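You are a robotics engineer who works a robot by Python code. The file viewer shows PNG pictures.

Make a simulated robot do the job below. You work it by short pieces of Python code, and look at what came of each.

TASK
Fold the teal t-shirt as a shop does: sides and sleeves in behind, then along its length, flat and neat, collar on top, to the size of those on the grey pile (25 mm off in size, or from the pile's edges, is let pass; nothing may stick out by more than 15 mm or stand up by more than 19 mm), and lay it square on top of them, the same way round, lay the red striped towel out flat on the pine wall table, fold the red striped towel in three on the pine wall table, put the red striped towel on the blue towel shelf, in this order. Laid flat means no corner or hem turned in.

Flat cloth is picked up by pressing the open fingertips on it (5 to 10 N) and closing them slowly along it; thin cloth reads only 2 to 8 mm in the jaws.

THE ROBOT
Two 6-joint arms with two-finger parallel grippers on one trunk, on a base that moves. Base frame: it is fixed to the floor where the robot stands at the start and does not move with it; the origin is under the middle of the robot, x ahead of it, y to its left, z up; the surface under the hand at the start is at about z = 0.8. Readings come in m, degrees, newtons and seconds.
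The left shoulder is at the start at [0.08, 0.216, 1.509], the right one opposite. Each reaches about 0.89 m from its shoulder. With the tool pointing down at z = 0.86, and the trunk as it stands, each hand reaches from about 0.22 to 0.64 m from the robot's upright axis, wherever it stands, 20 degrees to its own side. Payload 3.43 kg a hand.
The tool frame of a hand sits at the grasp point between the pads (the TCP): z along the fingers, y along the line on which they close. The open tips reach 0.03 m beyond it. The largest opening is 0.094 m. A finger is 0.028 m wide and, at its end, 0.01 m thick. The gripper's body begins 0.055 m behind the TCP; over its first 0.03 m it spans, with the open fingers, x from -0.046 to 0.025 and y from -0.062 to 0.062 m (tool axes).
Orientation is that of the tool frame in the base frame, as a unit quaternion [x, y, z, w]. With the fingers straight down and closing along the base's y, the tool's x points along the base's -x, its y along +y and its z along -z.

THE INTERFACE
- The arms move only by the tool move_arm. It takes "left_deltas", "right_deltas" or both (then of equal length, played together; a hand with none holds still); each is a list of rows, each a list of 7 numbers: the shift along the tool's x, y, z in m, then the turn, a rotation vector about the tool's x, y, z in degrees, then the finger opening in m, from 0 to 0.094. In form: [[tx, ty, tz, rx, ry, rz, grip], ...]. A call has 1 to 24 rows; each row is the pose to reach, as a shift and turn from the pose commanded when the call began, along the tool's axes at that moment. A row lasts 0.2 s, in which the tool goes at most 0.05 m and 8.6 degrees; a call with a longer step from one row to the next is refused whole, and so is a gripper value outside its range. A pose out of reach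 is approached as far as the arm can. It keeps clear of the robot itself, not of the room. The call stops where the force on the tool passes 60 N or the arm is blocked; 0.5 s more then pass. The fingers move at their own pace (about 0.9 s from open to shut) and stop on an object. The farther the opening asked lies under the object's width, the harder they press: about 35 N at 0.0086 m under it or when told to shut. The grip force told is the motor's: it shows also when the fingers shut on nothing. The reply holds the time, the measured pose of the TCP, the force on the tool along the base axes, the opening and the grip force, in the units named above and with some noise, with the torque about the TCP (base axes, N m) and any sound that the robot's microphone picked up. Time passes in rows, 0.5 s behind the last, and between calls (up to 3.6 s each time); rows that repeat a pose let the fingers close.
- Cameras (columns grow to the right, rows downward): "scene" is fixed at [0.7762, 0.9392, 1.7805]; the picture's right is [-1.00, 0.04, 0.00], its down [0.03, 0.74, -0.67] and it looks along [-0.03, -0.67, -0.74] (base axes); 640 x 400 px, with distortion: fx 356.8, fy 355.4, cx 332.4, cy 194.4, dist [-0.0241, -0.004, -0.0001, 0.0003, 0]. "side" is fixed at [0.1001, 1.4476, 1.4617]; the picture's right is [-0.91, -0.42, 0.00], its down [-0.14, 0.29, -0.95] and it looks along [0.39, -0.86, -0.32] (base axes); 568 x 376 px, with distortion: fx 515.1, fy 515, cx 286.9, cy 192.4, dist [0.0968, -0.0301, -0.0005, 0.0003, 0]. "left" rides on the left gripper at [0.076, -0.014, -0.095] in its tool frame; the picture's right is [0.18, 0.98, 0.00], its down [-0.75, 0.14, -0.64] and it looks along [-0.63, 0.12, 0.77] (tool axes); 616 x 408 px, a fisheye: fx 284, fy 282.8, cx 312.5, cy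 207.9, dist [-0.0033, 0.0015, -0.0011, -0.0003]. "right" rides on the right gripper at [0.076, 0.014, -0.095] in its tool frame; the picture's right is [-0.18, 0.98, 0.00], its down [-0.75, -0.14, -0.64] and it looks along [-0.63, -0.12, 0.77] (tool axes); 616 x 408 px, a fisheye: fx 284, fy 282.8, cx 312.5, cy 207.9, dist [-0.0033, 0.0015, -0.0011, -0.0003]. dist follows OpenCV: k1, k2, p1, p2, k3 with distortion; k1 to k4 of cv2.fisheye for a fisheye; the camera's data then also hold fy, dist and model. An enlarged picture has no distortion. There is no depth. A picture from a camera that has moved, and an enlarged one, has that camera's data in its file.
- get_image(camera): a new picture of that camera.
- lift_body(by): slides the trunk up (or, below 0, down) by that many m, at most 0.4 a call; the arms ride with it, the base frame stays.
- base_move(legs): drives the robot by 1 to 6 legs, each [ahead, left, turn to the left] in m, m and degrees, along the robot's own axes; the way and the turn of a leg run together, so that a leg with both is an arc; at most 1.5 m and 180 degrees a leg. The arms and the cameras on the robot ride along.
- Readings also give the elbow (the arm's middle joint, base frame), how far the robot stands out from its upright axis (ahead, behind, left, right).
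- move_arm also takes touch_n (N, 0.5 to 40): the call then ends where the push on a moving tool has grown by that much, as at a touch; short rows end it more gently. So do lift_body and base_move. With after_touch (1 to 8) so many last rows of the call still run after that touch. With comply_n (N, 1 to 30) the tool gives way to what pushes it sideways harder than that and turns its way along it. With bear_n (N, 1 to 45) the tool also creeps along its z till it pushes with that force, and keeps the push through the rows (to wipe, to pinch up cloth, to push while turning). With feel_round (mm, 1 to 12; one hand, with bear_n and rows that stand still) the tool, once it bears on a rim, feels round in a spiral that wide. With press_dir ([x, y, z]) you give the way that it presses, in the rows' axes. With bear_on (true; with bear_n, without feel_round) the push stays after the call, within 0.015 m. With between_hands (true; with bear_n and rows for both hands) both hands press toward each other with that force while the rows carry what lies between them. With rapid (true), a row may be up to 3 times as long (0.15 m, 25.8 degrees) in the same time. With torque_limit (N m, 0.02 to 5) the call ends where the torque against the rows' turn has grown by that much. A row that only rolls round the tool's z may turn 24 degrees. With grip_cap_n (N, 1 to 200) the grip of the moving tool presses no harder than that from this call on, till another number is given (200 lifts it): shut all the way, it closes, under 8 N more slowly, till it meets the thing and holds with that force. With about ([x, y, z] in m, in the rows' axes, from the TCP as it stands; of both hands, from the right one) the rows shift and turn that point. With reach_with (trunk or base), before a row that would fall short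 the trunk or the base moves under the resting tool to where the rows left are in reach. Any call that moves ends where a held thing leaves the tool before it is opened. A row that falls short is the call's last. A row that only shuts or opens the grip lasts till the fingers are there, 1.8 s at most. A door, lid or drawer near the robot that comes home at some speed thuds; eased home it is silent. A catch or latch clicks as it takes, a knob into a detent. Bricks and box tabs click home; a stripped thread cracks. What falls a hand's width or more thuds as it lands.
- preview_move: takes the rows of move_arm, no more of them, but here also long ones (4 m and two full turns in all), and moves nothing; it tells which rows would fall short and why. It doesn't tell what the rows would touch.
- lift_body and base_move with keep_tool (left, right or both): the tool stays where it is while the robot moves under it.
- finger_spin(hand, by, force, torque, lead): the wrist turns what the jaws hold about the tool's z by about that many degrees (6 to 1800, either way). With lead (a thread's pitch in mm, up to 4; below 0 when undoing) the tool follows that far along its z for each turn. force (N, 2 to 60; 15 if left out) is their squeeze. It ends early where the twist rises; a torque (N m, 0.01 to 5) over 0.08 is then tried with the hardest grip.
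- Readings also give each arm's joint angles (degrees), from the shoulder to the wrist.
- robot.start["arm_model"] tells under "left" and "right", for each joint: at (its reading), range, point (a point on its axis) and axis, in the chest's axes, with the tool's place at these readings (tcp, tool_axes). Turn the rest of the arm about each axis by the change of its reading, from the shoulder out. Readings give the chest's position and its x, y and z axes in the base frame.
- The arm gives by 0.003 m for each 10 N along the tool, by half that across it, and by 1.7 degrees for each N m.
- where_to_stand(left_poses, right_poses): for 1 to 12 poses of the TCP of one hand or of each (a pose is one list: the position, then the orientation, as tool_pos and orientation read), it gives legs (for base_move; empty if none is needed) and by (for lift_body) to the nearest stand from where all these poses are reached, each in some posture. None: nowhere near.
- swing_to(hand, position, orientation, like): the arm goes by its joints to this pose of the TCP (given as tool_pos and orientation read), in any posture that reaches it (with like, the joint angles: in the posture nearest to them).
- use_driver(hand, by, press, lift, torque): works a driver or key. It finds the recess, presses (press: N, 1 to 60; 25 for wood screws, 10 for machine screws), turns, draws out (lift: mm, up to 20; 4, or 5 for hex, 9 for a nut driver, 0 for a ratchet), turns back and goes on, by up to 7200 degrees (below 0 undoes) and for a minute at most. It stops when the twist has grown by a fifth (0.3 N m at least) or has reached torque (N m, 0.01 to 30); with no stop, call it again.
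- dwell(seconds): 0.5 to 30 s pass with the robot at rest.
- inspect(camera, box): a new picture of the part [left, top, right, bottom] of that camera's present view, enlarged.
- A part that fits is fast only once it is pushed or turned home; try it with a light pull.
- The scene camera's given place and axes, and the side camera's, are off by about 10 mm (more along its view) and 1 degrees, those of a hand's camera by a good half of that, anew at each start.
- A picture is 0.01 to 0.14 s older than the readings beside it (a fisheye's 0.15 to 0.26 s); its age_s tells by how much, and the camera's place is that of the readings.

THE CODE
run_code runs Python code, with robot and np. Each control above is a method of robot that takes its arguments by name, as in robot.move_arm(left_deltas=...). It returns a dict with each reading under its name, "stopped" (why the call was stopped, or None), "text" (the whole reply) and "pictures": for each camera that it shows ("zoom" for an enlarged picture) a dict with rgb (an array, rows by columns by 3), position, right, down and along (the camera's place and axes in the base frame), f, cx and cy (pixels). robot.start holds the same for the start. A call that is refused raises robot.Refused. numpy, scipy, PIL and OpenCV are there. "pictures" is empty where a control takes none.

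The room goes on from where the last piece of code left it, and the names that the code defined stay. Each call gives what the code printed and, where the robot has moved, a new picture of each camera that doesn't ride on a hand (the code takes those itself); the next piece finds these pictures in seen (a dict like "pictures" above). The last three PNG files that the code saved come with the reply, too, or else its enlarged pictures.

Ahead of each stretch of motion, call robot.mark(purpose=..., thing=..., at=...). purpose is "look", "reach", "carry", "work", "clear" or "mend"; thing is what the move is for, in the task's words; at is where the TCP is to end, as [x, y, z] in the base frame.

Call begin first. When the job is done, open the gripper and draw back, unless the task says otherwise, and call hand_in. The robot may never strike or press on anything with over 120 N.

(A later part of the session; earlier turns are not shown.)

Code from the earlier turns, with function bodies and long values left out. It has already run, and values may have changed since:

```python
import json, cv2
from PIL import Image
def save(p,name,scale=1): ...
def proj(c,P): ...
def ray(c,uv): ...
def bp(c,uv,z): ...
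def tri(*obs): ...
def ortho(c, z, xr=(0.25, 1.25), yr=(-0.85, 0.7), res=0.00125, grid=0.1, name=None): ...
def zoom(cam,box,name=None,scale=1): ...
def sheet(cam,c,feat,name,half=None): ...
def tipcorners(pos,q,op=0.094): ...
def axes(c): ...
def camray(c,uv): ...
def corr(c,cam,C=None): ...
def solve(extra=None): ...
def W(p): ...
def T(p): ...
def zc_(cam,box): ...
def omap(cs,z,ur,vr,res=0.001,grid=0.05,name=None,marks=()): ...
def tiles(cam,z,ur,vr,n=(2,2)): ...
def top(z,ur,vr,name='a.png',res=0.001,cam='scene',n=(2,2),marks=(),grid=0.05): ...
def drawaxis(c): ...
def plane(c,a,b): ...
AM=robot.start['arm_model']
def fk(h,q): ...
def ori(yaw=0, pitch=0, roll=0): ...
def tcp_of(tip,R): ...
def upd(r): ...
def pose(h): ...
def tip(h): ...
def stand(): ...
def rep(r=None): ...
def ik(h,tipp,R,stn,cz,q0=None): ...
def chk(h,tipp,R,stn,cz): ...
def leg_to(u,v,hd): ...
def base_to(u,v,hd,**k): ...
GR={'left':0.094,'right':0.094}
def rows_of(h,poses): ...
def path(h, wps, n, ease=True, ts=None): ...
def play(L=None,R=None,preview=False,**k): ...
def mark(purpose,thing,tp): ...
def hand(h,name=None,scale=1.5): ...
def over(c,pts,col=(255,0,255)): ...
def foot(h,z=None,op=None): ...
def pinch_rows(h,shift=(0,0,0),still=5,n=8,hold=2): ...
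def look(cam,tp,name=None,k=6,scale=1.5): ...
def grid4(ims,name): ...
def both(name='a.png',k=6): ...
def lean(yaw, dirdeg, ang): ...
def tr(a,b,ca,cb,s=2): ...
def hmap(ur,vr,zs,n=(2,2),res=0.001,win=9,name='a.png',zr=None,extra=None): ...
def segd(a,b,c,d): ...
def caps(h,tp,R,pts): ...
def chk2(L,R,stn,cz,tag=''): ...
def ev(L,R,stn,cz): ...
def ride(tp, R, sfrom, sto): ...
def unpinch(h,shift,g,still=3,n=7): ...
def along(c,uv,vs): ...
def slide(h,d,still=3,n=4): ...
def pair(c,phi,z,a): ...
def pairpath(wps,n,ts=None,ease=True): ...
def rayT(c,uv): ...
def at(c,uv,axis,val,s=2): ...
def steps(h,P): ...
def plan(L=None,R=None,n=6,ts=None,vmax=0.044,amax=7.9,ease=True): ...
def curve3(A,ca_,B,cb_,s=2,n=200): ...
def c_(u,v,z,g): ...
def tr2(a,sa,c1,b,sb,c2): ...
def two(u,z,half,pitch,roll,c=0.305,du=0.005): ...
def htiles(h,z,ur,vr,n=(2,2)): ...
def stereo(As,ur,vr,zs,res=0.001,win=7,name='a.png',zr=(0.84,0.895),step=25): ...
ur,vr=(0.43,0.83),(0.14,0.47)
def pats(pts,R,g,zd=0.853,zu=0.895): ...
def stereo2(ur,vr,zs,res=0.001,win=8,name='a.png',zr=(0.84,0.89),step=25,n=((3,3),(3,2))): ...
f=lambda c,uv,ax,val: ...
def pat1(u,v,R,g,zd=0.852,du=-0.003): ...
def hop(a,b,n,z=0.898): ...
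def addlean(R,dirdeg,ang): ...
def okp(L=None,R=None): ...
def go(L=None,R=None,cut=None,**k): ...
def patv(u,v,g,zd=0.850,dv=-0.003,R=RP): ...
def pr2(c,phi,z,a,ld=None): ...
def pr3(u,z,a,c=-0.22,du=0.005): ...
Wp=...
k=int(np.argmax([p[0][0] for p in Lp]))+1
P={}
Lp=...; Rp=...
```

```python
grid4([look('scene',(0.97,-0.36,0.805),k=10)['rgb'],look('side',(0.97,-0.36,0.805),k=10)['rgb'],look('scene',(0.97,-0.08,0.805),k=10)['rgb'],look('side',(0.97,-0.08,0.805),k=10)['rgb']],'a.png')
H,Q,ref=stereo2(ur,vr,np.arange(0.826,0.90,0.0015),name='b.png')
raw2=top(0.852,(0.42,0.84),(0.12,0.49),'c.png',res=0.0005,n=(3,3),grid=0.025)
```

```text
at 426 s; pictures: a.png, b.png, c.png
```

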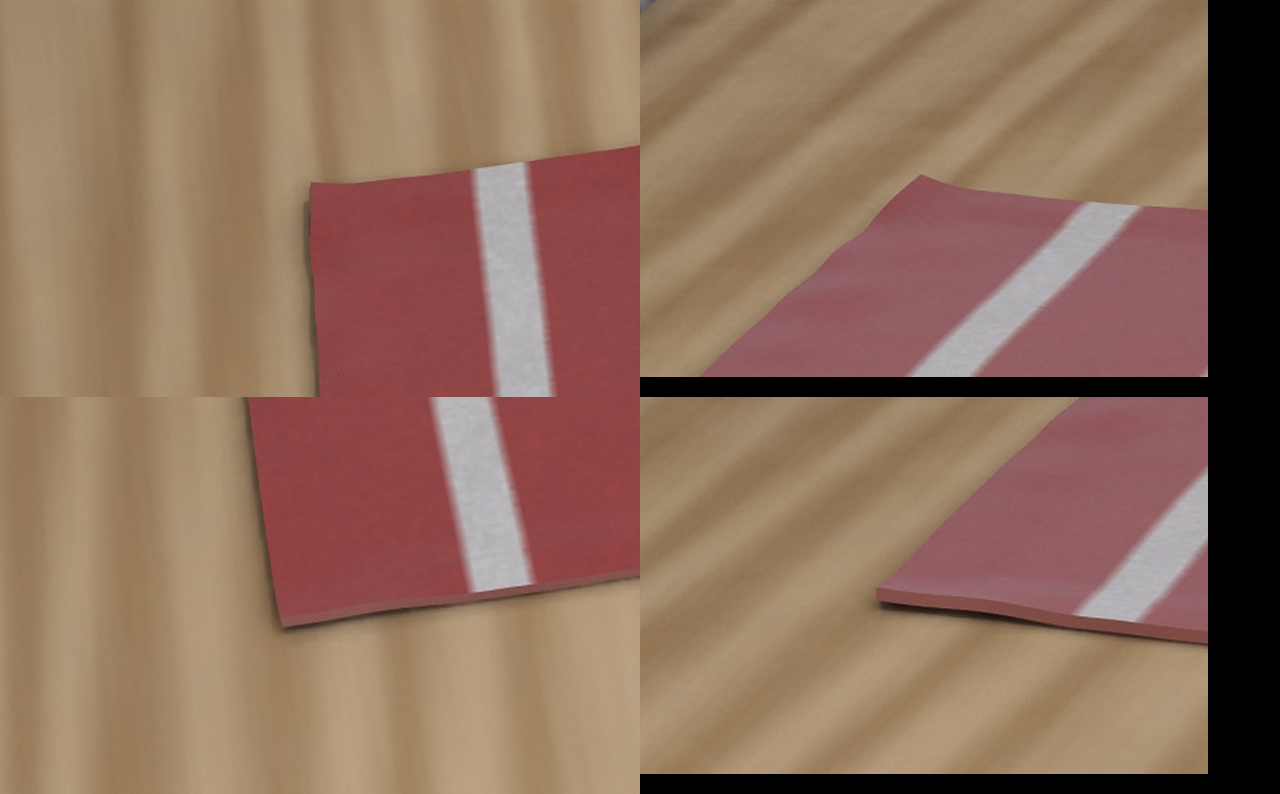

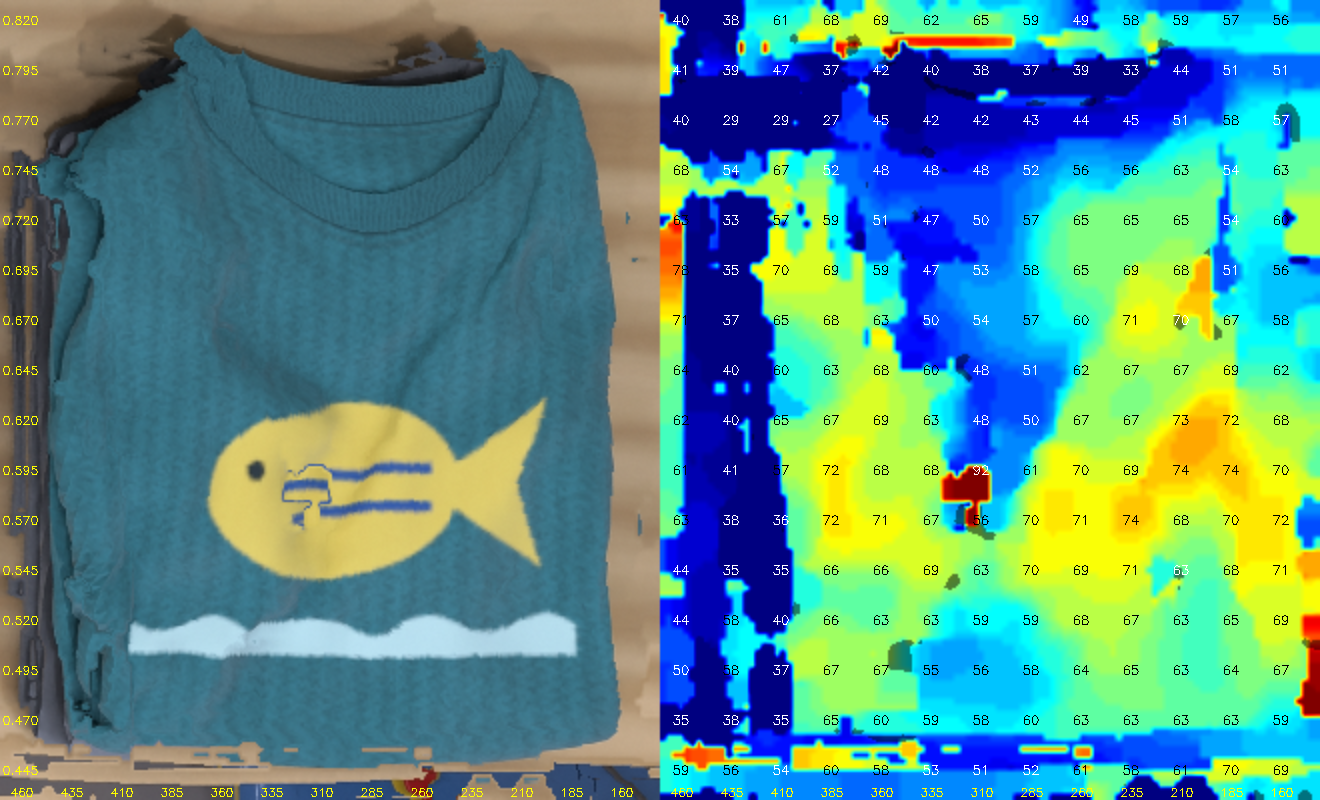

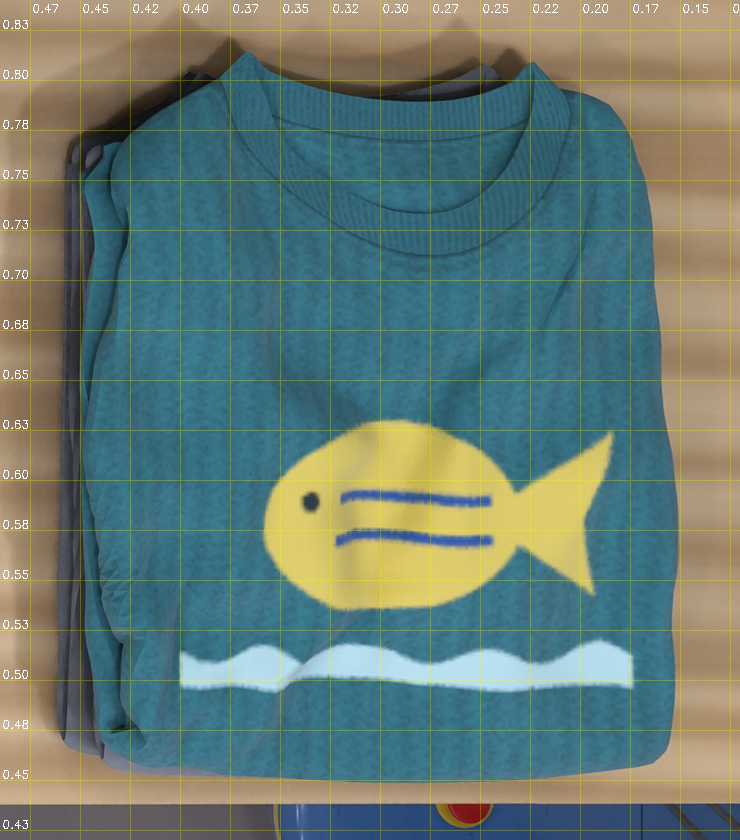

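```python
def pr4(u,z,a,c=-0.2225,hw=0.1275):
    ld=180 if a>=0 else 0
    return (np.array([u,c+hw,z]),lean(-90,ld,abs(a)),0),(np.array([u,c-hw,z]),lean(90,ld,abs(a)),0)
for st,cz in[((0.135,-0.222,0),1.425),((0.15,-0.222,0),1.44)]:
    print(st,cz)
    for w in [(0.453,0.803,2),(0.42,0.92,18),(0.385,0.99,24),(0.47,0.975,10),(0.56,0.90,-12),(0.63,0.825,-25),(0.63,0.825,-32)]:
        p=pr4(*w);chk2(p[0],p[1],st,cz,str(w))
for st,cz in[((0.195,-0.222,0),1.33),((0.195,-0.222,0),1.36)]:
    print(st,cz)
    for w in [(0.825,0.803,-2),(0.76,0.93,10),(0.65,0.965,25),(0.55,0.90,42),(0.48,0.835,55)]:
        p=pr4(*w);chk2(p[0],p[1],st,cz,str(w))
```

```text
(0.135, -0.222, 0) 1.425
(0.453, 0.803, 2) err 0.0 0.0 gap 0.155 (1, 1) [-21 -17 108  -1 -89 -69] [-21 -17 108  -1 -89 -69] elb z 1.07 1.07
(0.42, 0.92, 18) err 0.0 0.0 gap 0.155 (1, 1) [-34 -31 136 -10 -90 -58] [-33 -31 136 -10 -90 -58] elb z 1.10 1.10
(0.385, 0.99, 24) err 17.2 17.5 gap 0.129 (1, 1) [-52 -36 147 -21 -97 -42] [-52 -36 147 -20 -97 -42] elb z 1.11 1.11
(0.47, 0.975, 10) err 0.0 0.0 gap 0.155 (1, 1) [ -22  -14  137   -4 -114  -70] [ -22  -15  137   -4 -114  -70] elb z 1.07 1.07
(0.56, 0.9, -12) err 13.4 13.5 gap 0.159 (1, 1) [ -13    7   99    3 -115  -76] [ -13    7   99    3 -115  -76] elb z 1.07 1.07
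(0.63, 0.825, -25) err 0.0 0.0 gap 0.155 (1, 1) [ -10   31   49    4 -104  -80] [ -10   31   49    4 -104  -80] elb z 1.13 1.13
(0.63, 0.825, -32) err 0.0 0.0 gap 0.155 (1, 1) [  -9   41   27    5 -100  -81] [  -9   41   27    5 -100  -81] elb z 1.18 1.18
(0.15, -0.222, 0) 1.44
(0.453, 0.803, 2) err 0.0 0.0 gap 0.155 (1, 1) [-22 -19 107  -1 -86 -68] [-22 -19 107  -1 -86 -68] elb z 1.09 1.09
(0.42, 0.92, 18) err 0.0 0.0 gap 0.155 (1, 1) [-37 -34 135 -11 -87 -54] [-37 -34 135 -11 -87 -54] elb z 1.12 1.12
(0.385, 0.99, 24) err 8.4 8.7 gap 0.143 (1, 1) [-57 -40 147 -21 -94 -36] [-57 -40 147 -21 -94 -37] elb z 1.14 1.14
(0.47, 0.975, 10) err 0.0 0.0 gap 0.155 (1, 1) [ -24  -18  137   -4 -110  -68] [ -24  -18  137   -4 -110  -68] elb z 1.08 1.08
(0.56, 0.9, -12) err 6.0 6.0 gap 0.157 (1, 1) [ -13    5  100    3 -115  -76] [ -13    5  100    3 -115  -76] elb z 1.08 1.08
(0.63, 0.825, -25) err 0.0 0.0 gap 0.155 (1, 1) [ -10   28   50    4 -103  -80] [ -10   28   50    4 -103  -80] elb z 1.14 1.14
(0.63, 0.825, -32) err 0.0 0.0 gap 0.155 (1, 1) [ -10   38   31    5 -100  -81] [  -9   38   31    5 -100  -81] elb z 1.18 1.18
(0.195, -0.222, 0) 1.33
(0.825, 0.803, -2) err 0.0 0.0 gap 0.155 (1, 1) [ -9  37  55   0 -94 -81] [ -9  37  55   0 -94 -81] elb z 1.06 1.06
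(0.76, 0.93, 10) err 0.9 1.0 gap 0.155 (1, 1) [ -11   22  103   -2 -115  -80] [ -11   22  103   -2 -115  -80] elb z 1.01 1.01
(0.65, 0.965, 25) err 0.0 0.0 gap 0.155 (1, 1) [ -18    2  136   -8 -113  -77] [ -18    2  136   -8 -113  -77] elb z 0.97 0.97
(0.55, 0.9, 42) err 0.0 0.0 gap 0.155 (1, 1) [-37 -33 142 -25 -75 -54] [-37 -33 142 -24 -75 -54] elb z 1.01 1.01
(0.48, 0.835, 55) err 0.0 0.0 gap 0.155 (1, 1) [-82 -43 127 -55 -80   0] [-82 -44 127 -55 -80   0] elb z 1.04 1.04
(0.195, -0.222, 0) 1.36
(0.825, 0.803, -2) err 0.0 0.0 gap 0.155 (1, 1) [ -9  38  48   0 -88 -81] [ -9  38  48   0 -88 -81] elb z 1.10 1.10
(0.76, 0.93, 10) err 0.0 0.0 gap 0.155 (1, 1) [ -11   20  100   -2 -110  -80] [ -11   20  100   -2 -110  -80] elb z 1.03 1.03
(0.65, 0.965, 25) err 0.0 0.0 gap 0.155 (1, 1) [ -18   -2  133   -8 -107  -76] [ -18   -2  133   -8 -107  -76] elb z 1.00 1.00
(0.55, 0.9, 42) err 0.0 0.0 gap 0.155 (1, 1) [-37 -34 137 -25 -69 -51] [-37 -34 137 -25 -69 -52] elb z 1.04 1.04
(0.48, 0.835, 55) err 0.0 0.0 gap 0.155 (1, 1) [-82 -42 121 -56 -77   4] [-82 -42 121 -56 -77   4] elb z 1.07 1.07
at 426 s; pictures: none, as the robot has not moved
```

```python
rep()
```

```text
left tip [ 0.3648 -0.0924  0.9552] z [ 0.21  0.   -0.98] open 0.0361 gf 0.0 F [1.4, 1.9, 1.1] q [-24.2, -23.5, 0.0, 125.1, -4.9, -90.4, -66.9]
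right tip [ 0.3645 -0.3468  0.9554] z [ 0.2  -0.   -0.98] open 0.0357 gf 0.1 F [1.2, 0.8, -1.4] q [-25.6, -22.8, 0.0, 124.8, -5.2, -91.4, -65.0]
stand [ 0.044 -0.226 -0.2  ] chest z 1.5043 t 426.0
at 426 s; pictures: none, as the robot has not moved
```

```python
im=top(0.803,(0.35,1.1),(-0.5,0.1),'a.png',res=0.001)
c=robot.get_image(camera='scene')['pictures']['scene'];Image.fromarray(c['rgb']).resize((1280,800)).save('b.png')
c=robot.get_image(camera='side')['pictures']['side'];Image.fromarray(c['rgb']).resize((1136,752)).save('c.png')
```

```text
at 426 s; pictures: a.png, b.png, c.png
```

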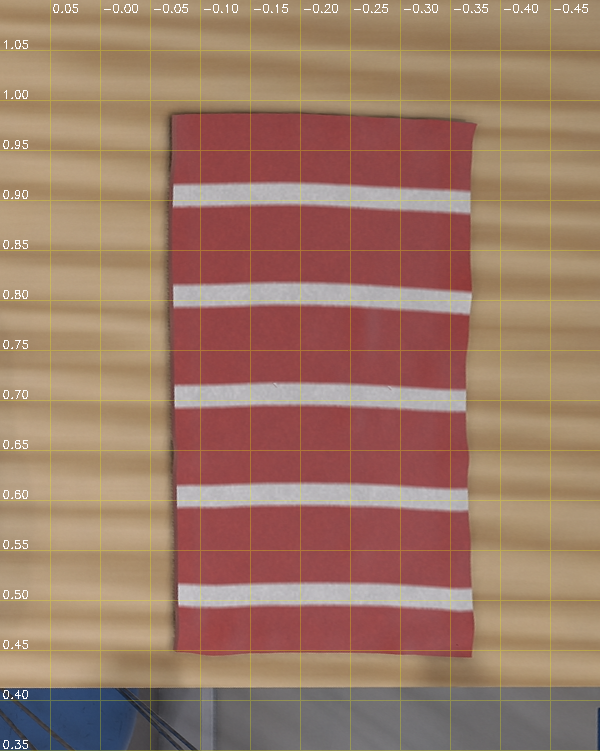

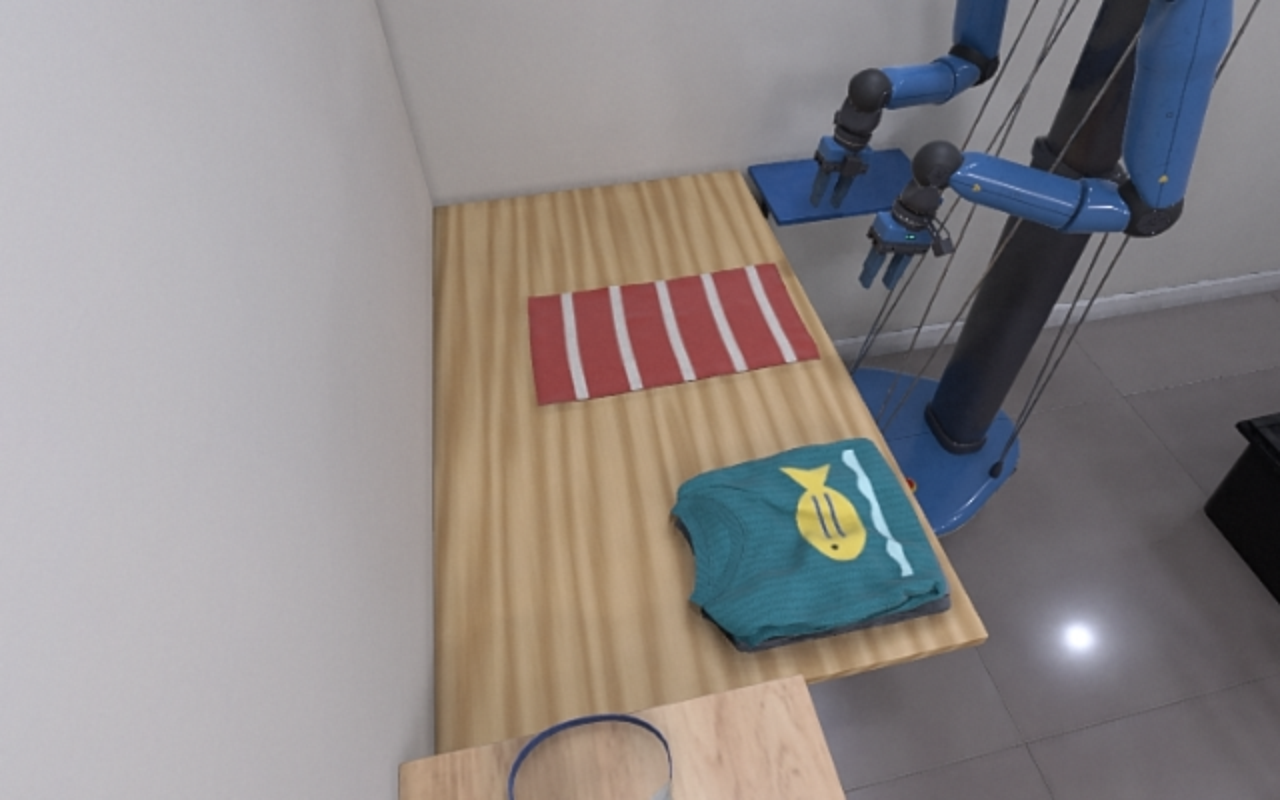

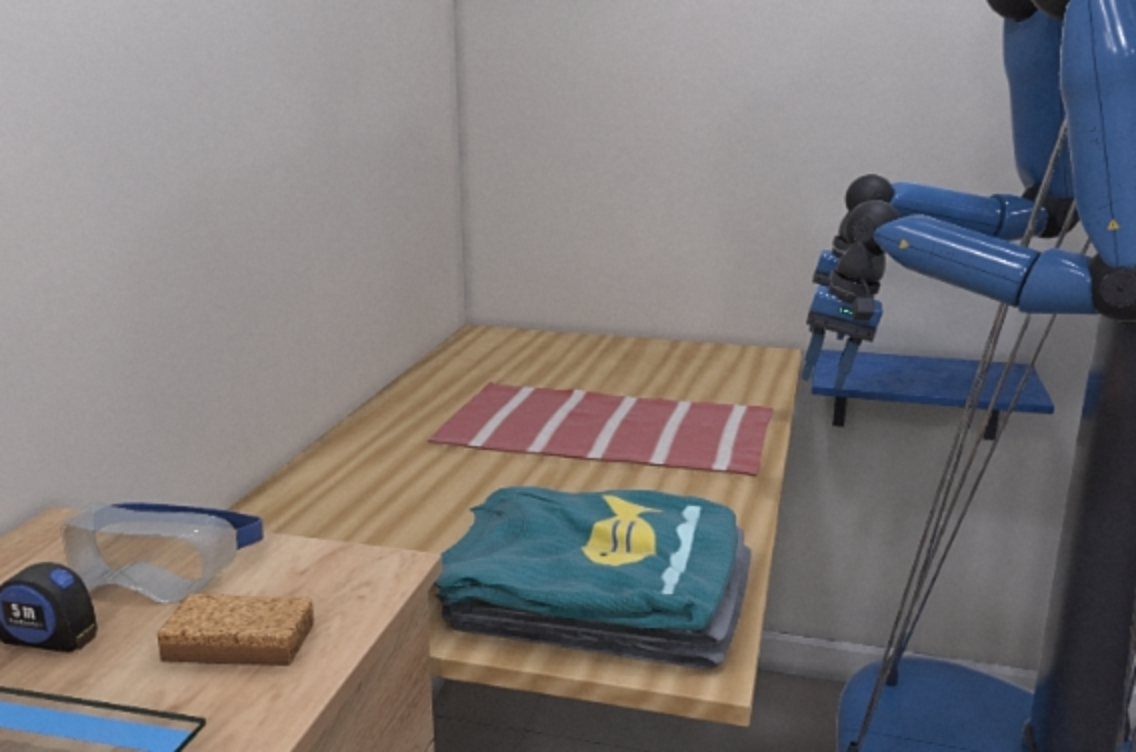

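```python
st0=(0.044,-0.226,0)
for cz in (1.504,1.45):
    print('cz',cz)
    for w in [(0.453,0.803,2),(0.42,0.92,18),(0.385,0.99,20),(0.385,0.99,10)]:
        L,R=pr4(*w);chk2(L,R,st0,cz,str(w))
    for w in [(0.536,0.99,20),(0.536,0.99,10),(0.57,0.95,0),(0.60,0.90,-12),(0.62,0.86,-22),(0.63,0.825,-28),(0.63,0.825,-35)]:
        L,R=pr4(*w);chk2(L,R,(0.195,-0.222,0),cz,str(w))
print(AM['left']['range'])
```

```text
cz 1.504
(0.453, 0.803, 2) err 0.0 0.0 gap 0.155 (1, 1) [-15  -1  79  -1 -76 -75] [-16  -1  79  -1 -76 -74] elb z 1.14 1.14
(0.42, 0.92, 18) err 0.0 0.0 gap 0.155 (1, 1) [-21 -19 114  -6 -79 -69] [-22 -18 114  -7 -79 -67] elb z 1.15 1.15
(0.385, 0.99, 20) err 0.0 0.0 gap 0.155 (1, 1) [-25 -24 130  -8 -88 -66] [-27 -24 130  -9 -88 -64] elb z 1.16 1.16
(0.385, 0.99, 10) err 0.0 0.0 gap 0.155 (1, 1) [ -21  -18  128   -4 -101  -70] [ -23  -17  127   -4 -101  -68] elb z 1.15 1.15
(0.536, 0.99, 20) err 0.0 0.0 gap 0.155 (1, 1) [-26 -24 130  -9 -88 -65] [-26 -24 130  -9 -88 -65] elb z 1.16 1.16
(0.536, 0.99, 10) err 0.0 0.0 gap 0.155 (1, 1) [ -22  -17  127   -4 -101  -69] [ -22  -17  128   -4 -101  -69] elb z 1.15 1.15
(0.57, 0.95, 0) err 0.0 0.0 gap 0.155 (1, 1) [ -17   -7  112    0 -105  -73] [ -17   -7  112    0 -105  -73] elb z 1.14 1.14
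(0.6, 0.9, -12) err 0.0 0.0 gap 0.155 (1, 1) [ -13    4   89    3 -105  -76] [ -13    4   89    3 -105  -76] elb z 1.15 1.15
(0.62, 0.86, -22) err 0.0 0.0 gap 0.155 (1, 1) [ -12   16   65    4 -102  -78] [ -11   16   65    4 -102  -78] elb z 1.17 1.17
(0.63, 0.825, -28) err 0.0 0.0 gap 0.155 (1, 1) [-11  28  37   5 -92 -80] [-11  28  37   5 -92 -80] elb z 1.20 1.20
(0.63, 0.825, -35) err 8.8 8.8 gap 0.158 (1, 1) [-10  39  14   6 -86 -82] [-10  39  14   6 -86 -82] elb z 1.25 1.25
cz 1.45
(0.453, 0.803, 2) err 0.0 0.0 gap 0.155 (1, 1) [-15  -3  91  -1 -86 -75] [-16  -3  91  -1 -86 -74] elb z 1.09 1.09
(0.42, 0.92, 18) err 0.0 0.0 gap 0.155 (1, 1) [-21 -18 124  -6 -89 -70] [-22 -18 123  -7 -89 -69] elb z 1.09 1.09
(0.385, 0.99, 20) err 0.0 0.0 gap 0.155 (1, 1) [-25 -22 139  -8 -99 -68] [-27 -21 138  -9 -99 -66] elb z 1.10 1.10
(0.385, 0.99, 10) err 0.0 0.0 gap 0.155 (1, 1) [ -21  -15  135   -4 -112  -71] [ -23  -14  135   -4 -112  -69] elb z 1.09 1.09
(0.536, 0.99, 20) err 0.0 0.0 gap 0.155 (1, 1) [-26 -21 139  -9 -99 -67] [-26 -22 139  -9 -99 -67] elb z 1.10 1.10
(0.536, 0.99, 10) err 0.0 0.0 gap 0.155 (1, 1) [ -22  -14  135   -4 -112  -70] [ -22  -14  135   -4 -112  -70] elb z 1.09 1.09
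(0.57, 0.95, 0) err 0.0 0.0 gap 0.155 (1, 1) [ -17   -5  120    0 -115  -73] [ -17   -5  120    0 -115  -73] elb z 1.09 1.09
(0.6, 0.9, -12) err 0.3 0.3 gap 0.155 (1, 1) [ -13    5   99    3 -115  -76] [ -13    5   99    3 -115  -76] elb z 1.09 1.09
(0.62, 0.86, -22) err 0.0 0.0 gap 0.155 (1, 1) [ -12   14   77    5 -113  -77] [ -11   14   77    5 -113  -78] elb z 1.11 1.11
(0.63, 0.825, -28) err 0.0 0.0 gap 0.155 (1, 1) [ -11   22   58    5 -107  -79] [ -11   22   58    5 -107  -79] elb z 1.13 1.13
(0.63, 0.825, -35) err 0.0 0.0 gap 0.155 (1, 1) [ -10   29   43    6 -106  -80] [ -10   29   43    6 -106  -80] elb z 1.15 1.15
[[-107.0, 107.0], [-66.0, 124.0], [0.0, 0.0], [2.0, 147.0], [-164.0, 164.0], [-115.0, 115.0], [-172.0, 172.0]]
at 426 s; pictures: none, as the robot has not moved
```

```python
upd(robot.dwell(seconds=1.5))
pl=np.array([0.4545,-0.096,0.808]);pr_=np.array([0.4495,-0.349,0.808])
RL=lean(-90,180,2);RR=lean(90,180,2)
mark('reach','red striped towel',pl)
Lp,Rp=plan([(pl+[-0.012,0,0.045],lean(-90,180,4),0.036),(pl,RL,0.036)],[(pr_+[-0.012,0,0.045],lean(90,180,4),0.036),(pr_,RR,0.036)],n=7)
print(len(Lp));r=go(Lp,Rp)
hl=hand('left','a.png');hr=hand('right','b.png')
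```

```text
7
every row is in reach
left tip [ 0.4543 -0.0959  0.8075] z [ 0.04  0.   -1.  ] open 0.0361 gf 0.1 F [0.5, 1.5, 2.6] q [-15.6, -1.2, 0.0, 79.9, -0.8, -76.7, -74.3]
right tip [ 0.4506 -0.3491  0.8073] z [ 0.04  0.   -1.  ] open 0.0357 gf 0.0 F [1.1, -0.5, 1.5] q [-15.5, -1.9, 0.0, 80.6, -0.4, -76.6, -74.4]
stand [ 0.044 -0.226 -0.2  ] chest z 1.5044 t 429.3
at 429 s; pictures: scene, side, a.png, b.png
```

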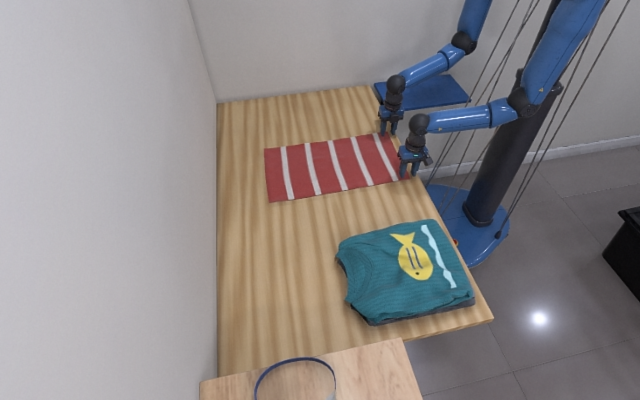

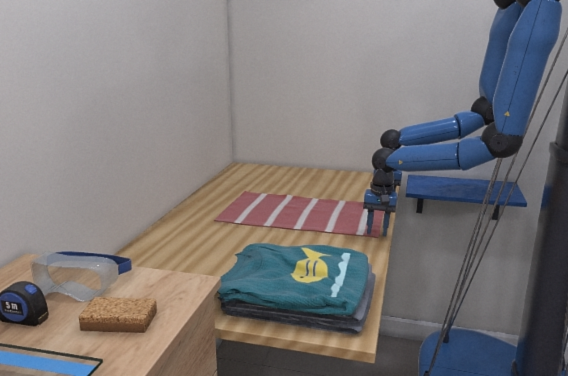

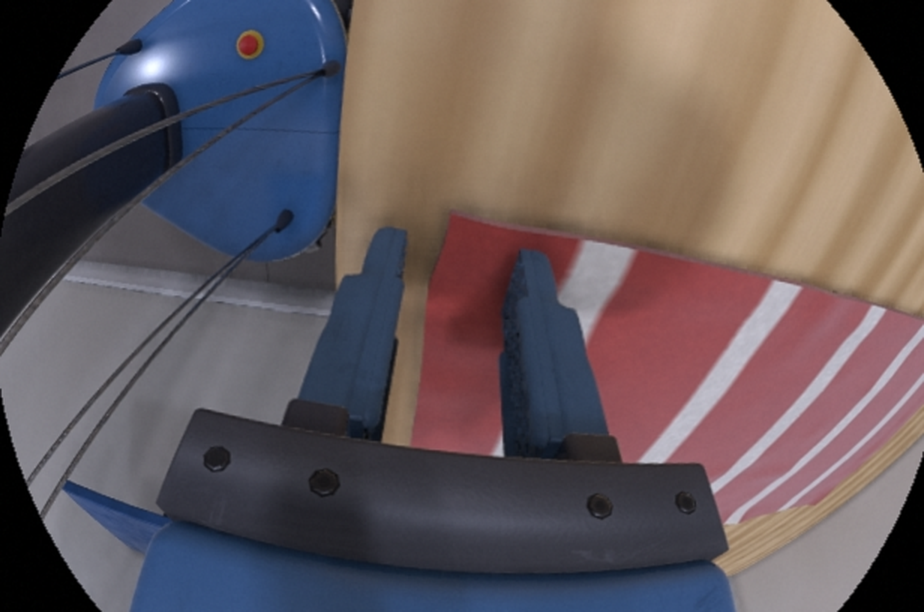

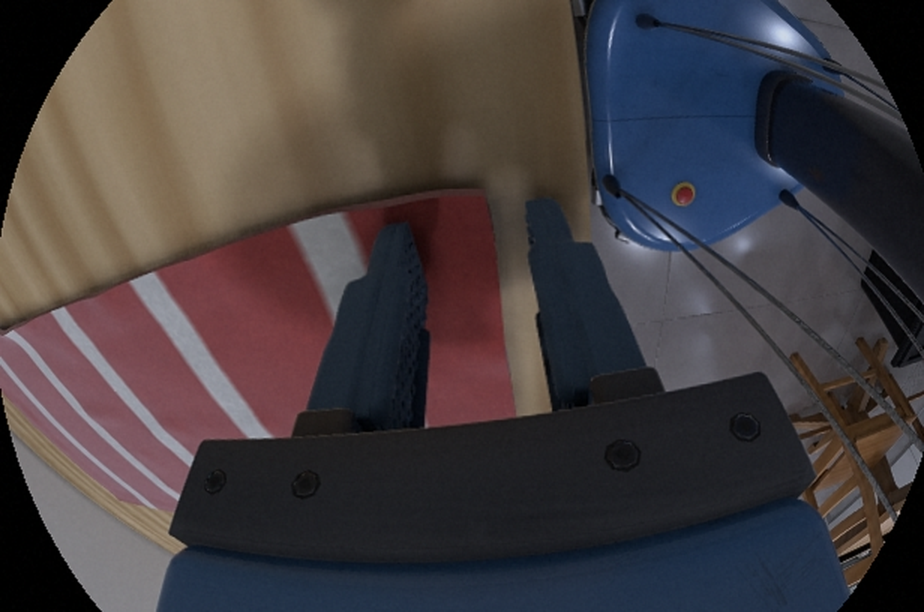

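```python
r=play(pinch_rows('left',(0.016,0,0),still=4),pinch_rows('right',(0.016,0,0),still=4),bear_n=8)
GR['left']=GR['right']=0
hl=hand('left','a.png');hr=hand('right','b.png')
```

```text
left tip [ 0.4697 -0.0957  0.8039] z [ 0.03 -0.   -1.  ] open 0.0038 gf 5.1 F [-2.4, 0.7, 7.6] q [-14.6, 1.8, 0.0, 75.6, -0.3, -75.9, -75.5]
right tip [ 0.4652 -0.3481  0.8034] z [ 0.04  0.   -1.  ] open 0.0044 gf 6.1 F [-3.2, 0.3, 8.7] q [-15.0, 0.7, 0.0, 76.8, -0.4, -75.2, -74.8]
stand [ 0.044 -0.227 -0.2  ] chest z 1.5044 t 432.2
at 432 s; pictures: scene, side, a.png, b.png
```

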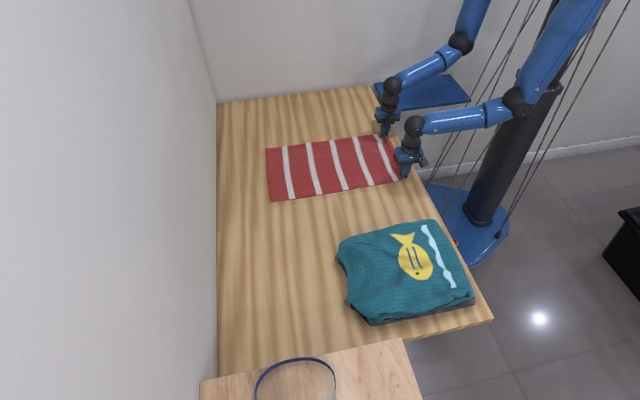

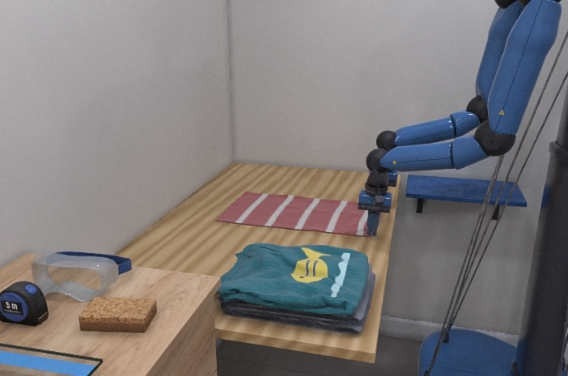

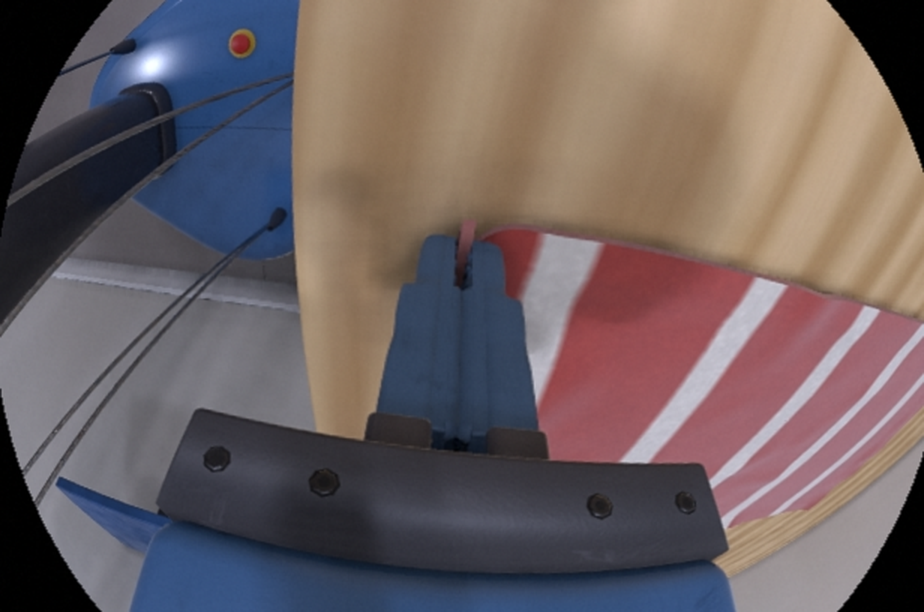

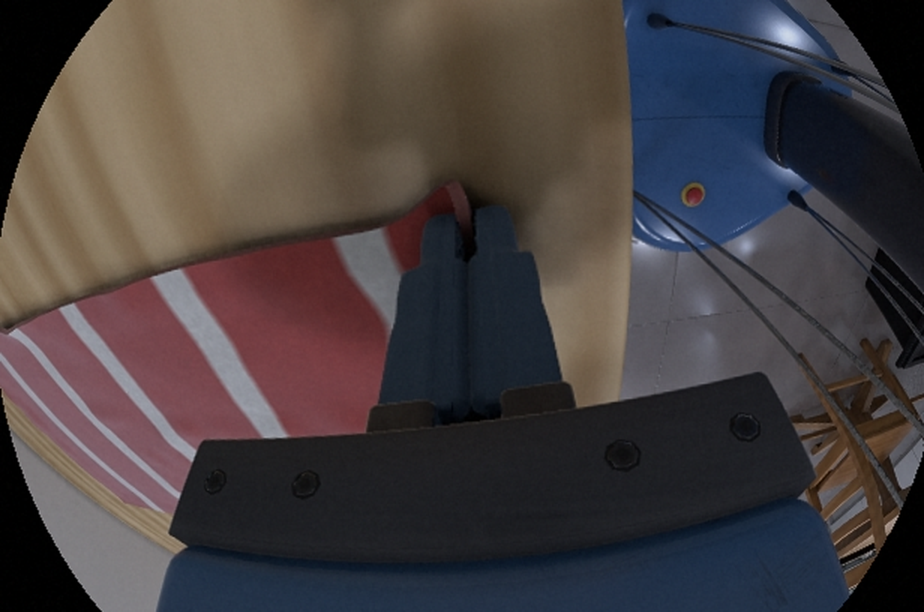

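```python
z=robot.inspect(camera='right',box=[250,95,370,185])['pictures']['zoom'];Image.fromarray(np.clip(z['rgb']*1.6,0,255).astype(np.uint8)).resize((924,612)).save('a.png')
z=robot.inspect(camera='left',box=[255,120,375,210])['pictures']['zoom'];Image.fromarray(np.clip(z['rgb']*1.3,0,255).astype(np.uint8)).resize((924,612)).save('b.png')
z=look('scene',(0.47,-0.22,0.81),'c.png',k=5)
```

```text
at 432 s; pictures: a.png, b.png, c.png
```

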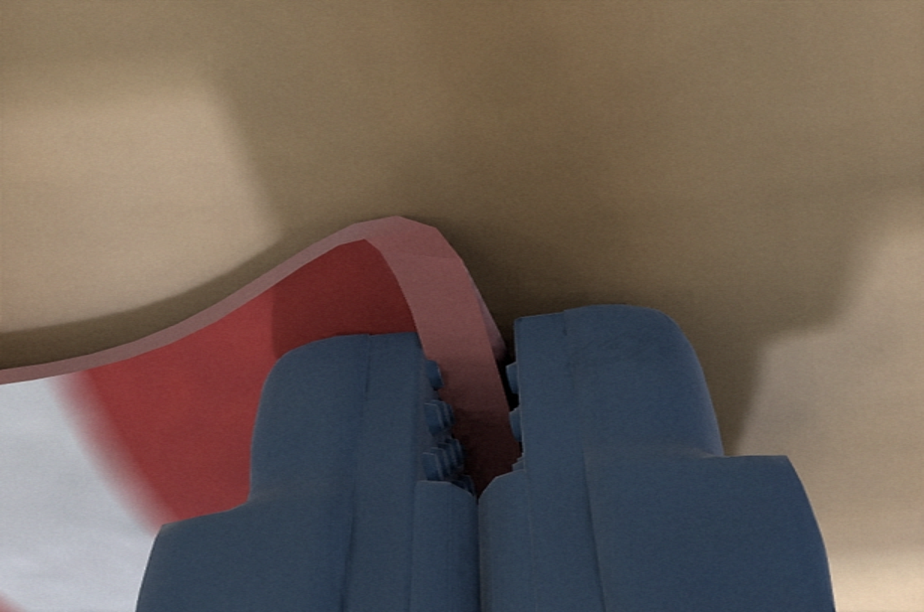

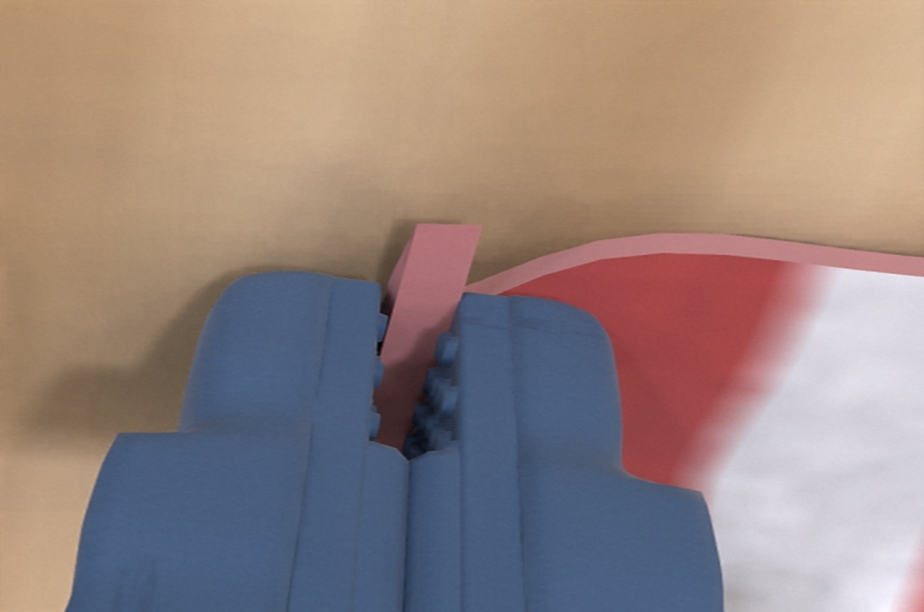

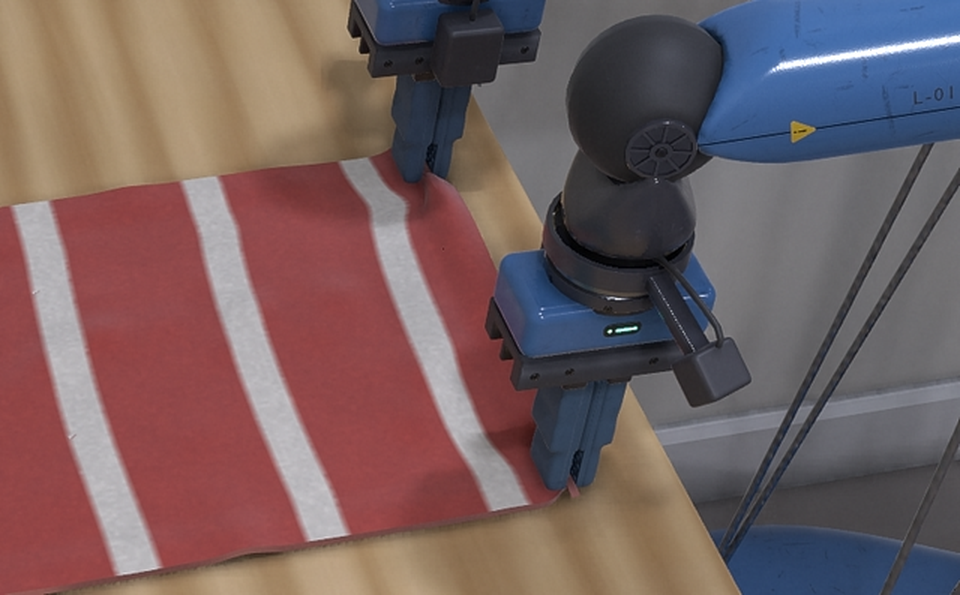

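```python
def two(ws,g=0,c=-0.222,hw=0.1265):
    L=[];R=[]
    for w in ws:
        a,b=pr4(w[0],w[1],w[2],c=c,hw=hw);gg=w[3] if len(w)>3 else g
        L.append((a[0],a[1],gg));R.append((b[0],b[1],gg))
    return L,R
mark('work','red striped towel',(0.385,-0.096,0.99))
L,R=two([(0.455,0.85,8),(0.42,0.935,16),(0.385,0.99,20)])
Lp,Rp=plan(L,R,n=11);r=go(Lp,Rp)
im=top(0.803,(0.35,1.0),(-0.5,0.05),'a.png',res=0.001)
z=look('side',(0.58,-0.22,0.88),'b.png',k=2.5)
```

```text
every row is in reach
left tip [ 0.3847 -0.0952  0.9884] z [ 0.35  0.   -0.94] open 0.0036 gf 4.9 F [2.4, 1.3, 0.9] q [-26.5, -24.4, 0.0, 130.0, -9.0, -87.4, -64.3]
right tip [ 0.3869 -0.3489  0.9879] z [ 0.33 -0.01 -0.94] open 0.0044 gf 6.2 F [2.5, 0.3, -2.2] q [-26.0, -23.4, 0.0, 129.5, -8.6, -88.7, -65.1]
stand [ 0.044 -0.226 -0.2  ] chest z 1.5043 t 434.8
at 435 s; pictures: scene, side, a.png, b.png
```

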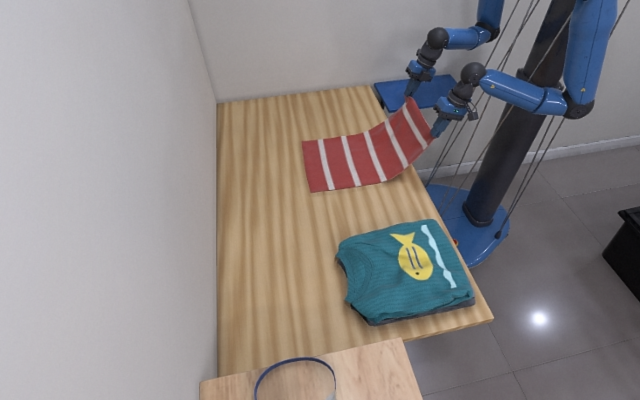

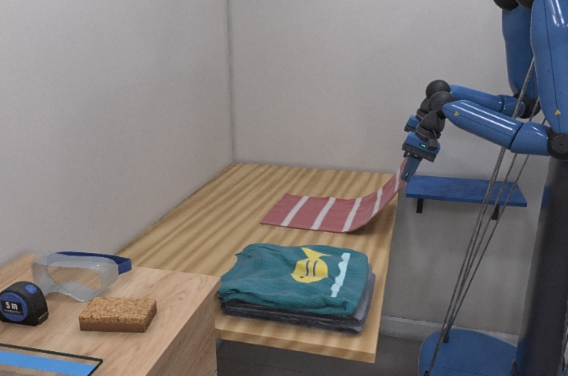

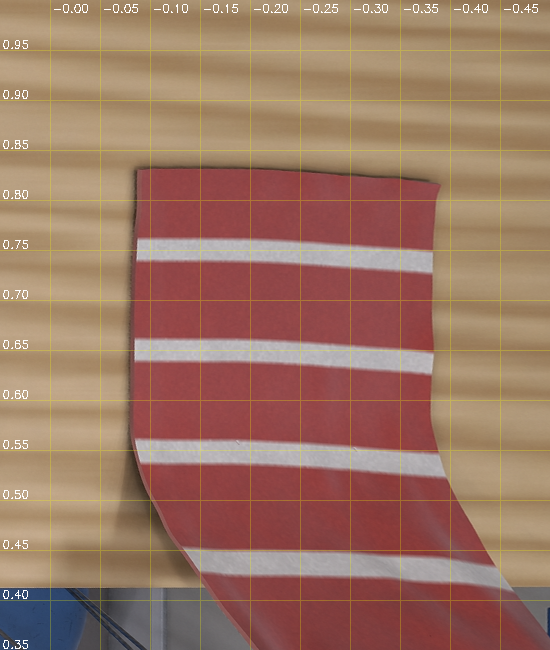

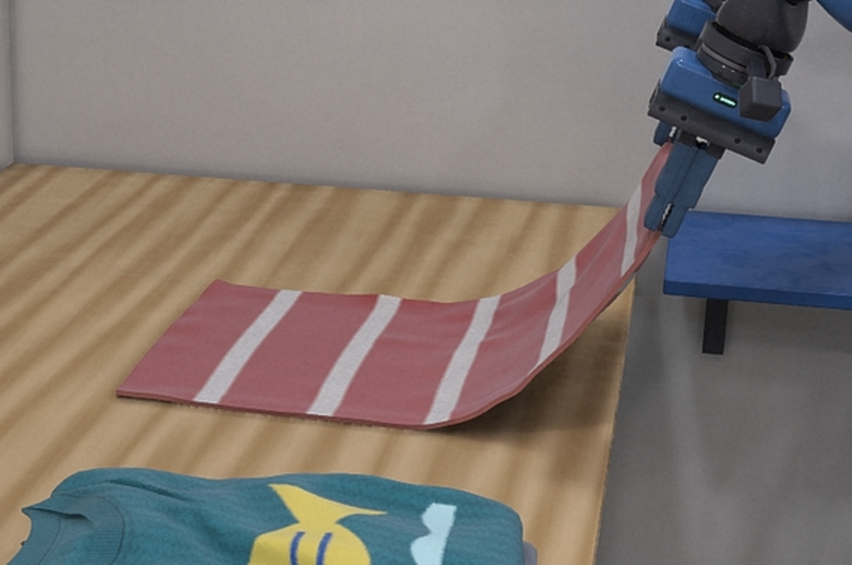

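```python
mark('work','red striped towel',(0.621,-0.106,0.825))
r=base_to(0.195,-0.235,-0.2)
im=top(0.803,(0.35,1.0),(-0.5,0.05),'a.png',res=0.001)
z=look('side',(0.6,-0.22,0.88),'b.png',k=2.5)
```

```text
left tip [ 0.5327 -0.103   0.9888] z [ 0.35  0.   -0.94] open 0.0036 gf 5.1 F [2.5, 0.8, 2.1] q [-26.4, -24.3, 0.0, 129.9, -8.9, -87.5, -64.4]
right tip [ 0.5346 -0.3568  0.9886] z [ 0.34 -0.   -0.94] open 0.0044 gf 5.7 F [0.8, 1.0, -1.3] q [-26.1, -23.5, 0.0, 129.6, -8.7, -88.5, -65.0]
stand [ 0.196 -0.231 -0.1  ] chest z 1.5043 t 437.1
at 438 s; pictures: scene, side, a.png, b.png
```

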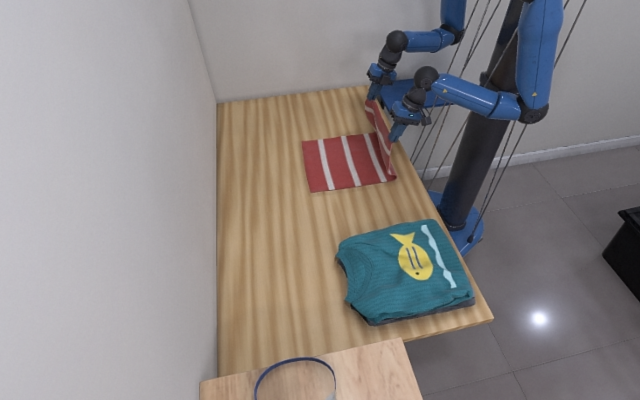

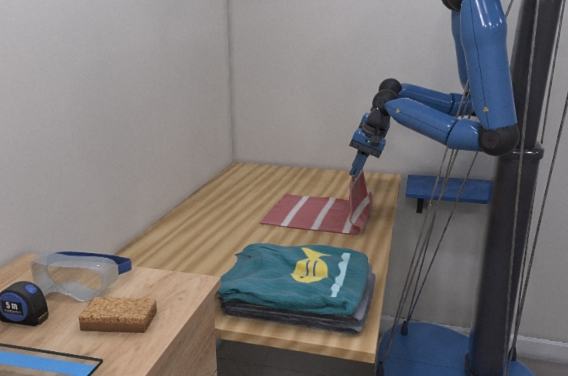

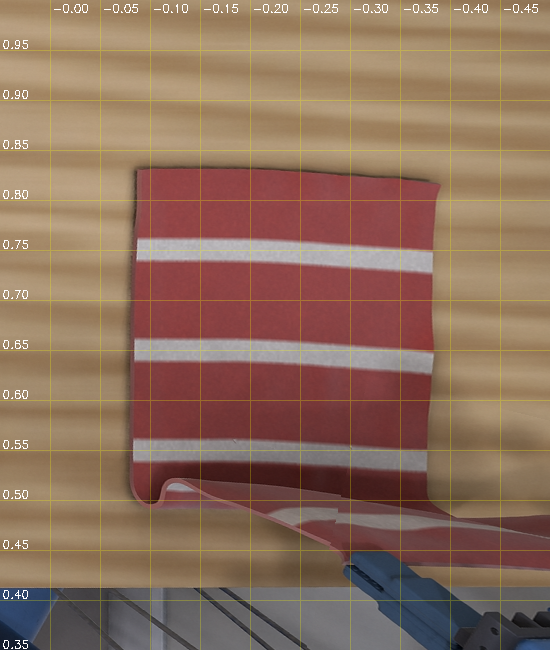

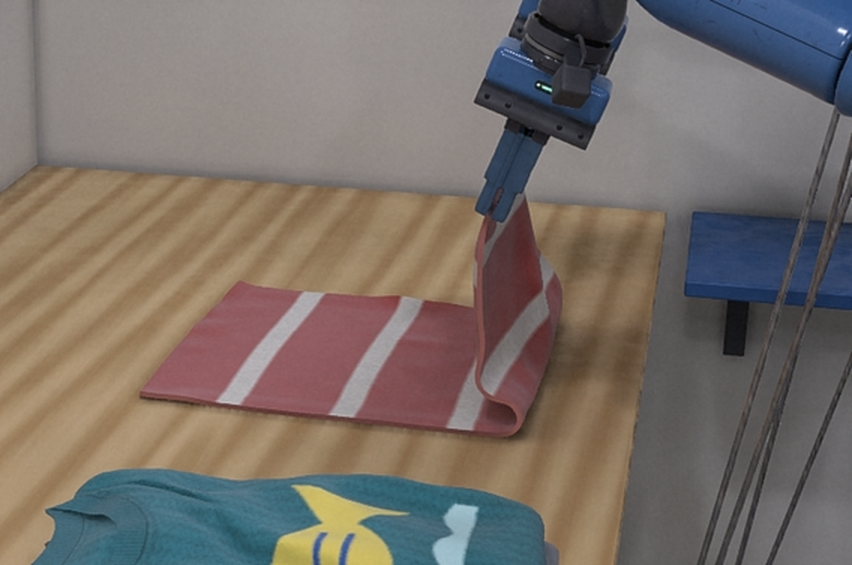

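```python
def prof(cam,v,ur,zr,res=0.0005,k=4):
    c=look(cam,((ur[0]+ur[1])/2,v,(zr[0]+zr[1])/2),None,k)
    us=np.arange(ur[1],ur[0],-res);zs=np.arange(zr[1],zr[0],-res)
    U,Z=np.meshgrid(us,zs);P=np.stack([U,np.full_like(U,v),Z],-1).reshape(-1,3)
    Pb=P@np.array([W(e) for e in np.eye(3)]-W([0,0,0]))+W([0,0,0])
    d=Pb-np.array(c['position']);x=d@np.array(c['right']);y=d@np.array(c['down']);zz=d@np.array(c['along'])
    mx=(c['cx']+c['f']*x/zz).reshape(U.shape).astype(np.float32);my=(c['cy']+c.get('fy',c['f'])*y/zz).reshape(U.shape).astype(np.float32)
    im=cv2.remap(c['rgb'],mx,my,cv2.INTER_LINEAR).copy()
    for u in np.arange(np.ceil(ur[0]/0.02)*0.02,ur[1],0.02):
        j=int((ur[1]-u)/res);im[:,j]=(im[:,j]*0.6+np.array([102,102,0])).astype(np.uint8);cv2.putText(im,'%d'%round(u*100),(j+1,10),0,0.35,(255,255,0),1)
    for z in np.arange(np.ceil(zr[0]/0.02)*0.02,zr[1],0.02):
        i=min(int((zr[1]-z)/res),im.shape[0]-1);im[i]=(im[i]*0.6+np.array([102,102,0])).astype(np.uint8);cv2.putText(im,'%d'%round(z*100),(1,i-1),0,0.35,(255,255,0),1)
    return im
a=prof('side',-0.082,(0.44,0.68),(0.78,1.02));b=prof('scene',-0.082,(0.44,0.68),(0.78,1.02))
Image.fromarray(np.hstack([a,b])).resize((1440,720)).save('a.png')
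hl=hand('left','b.png');hr=hand('right','c.png')
```

```text
at 439 s; pictures: a.png, b.png, c.png
```

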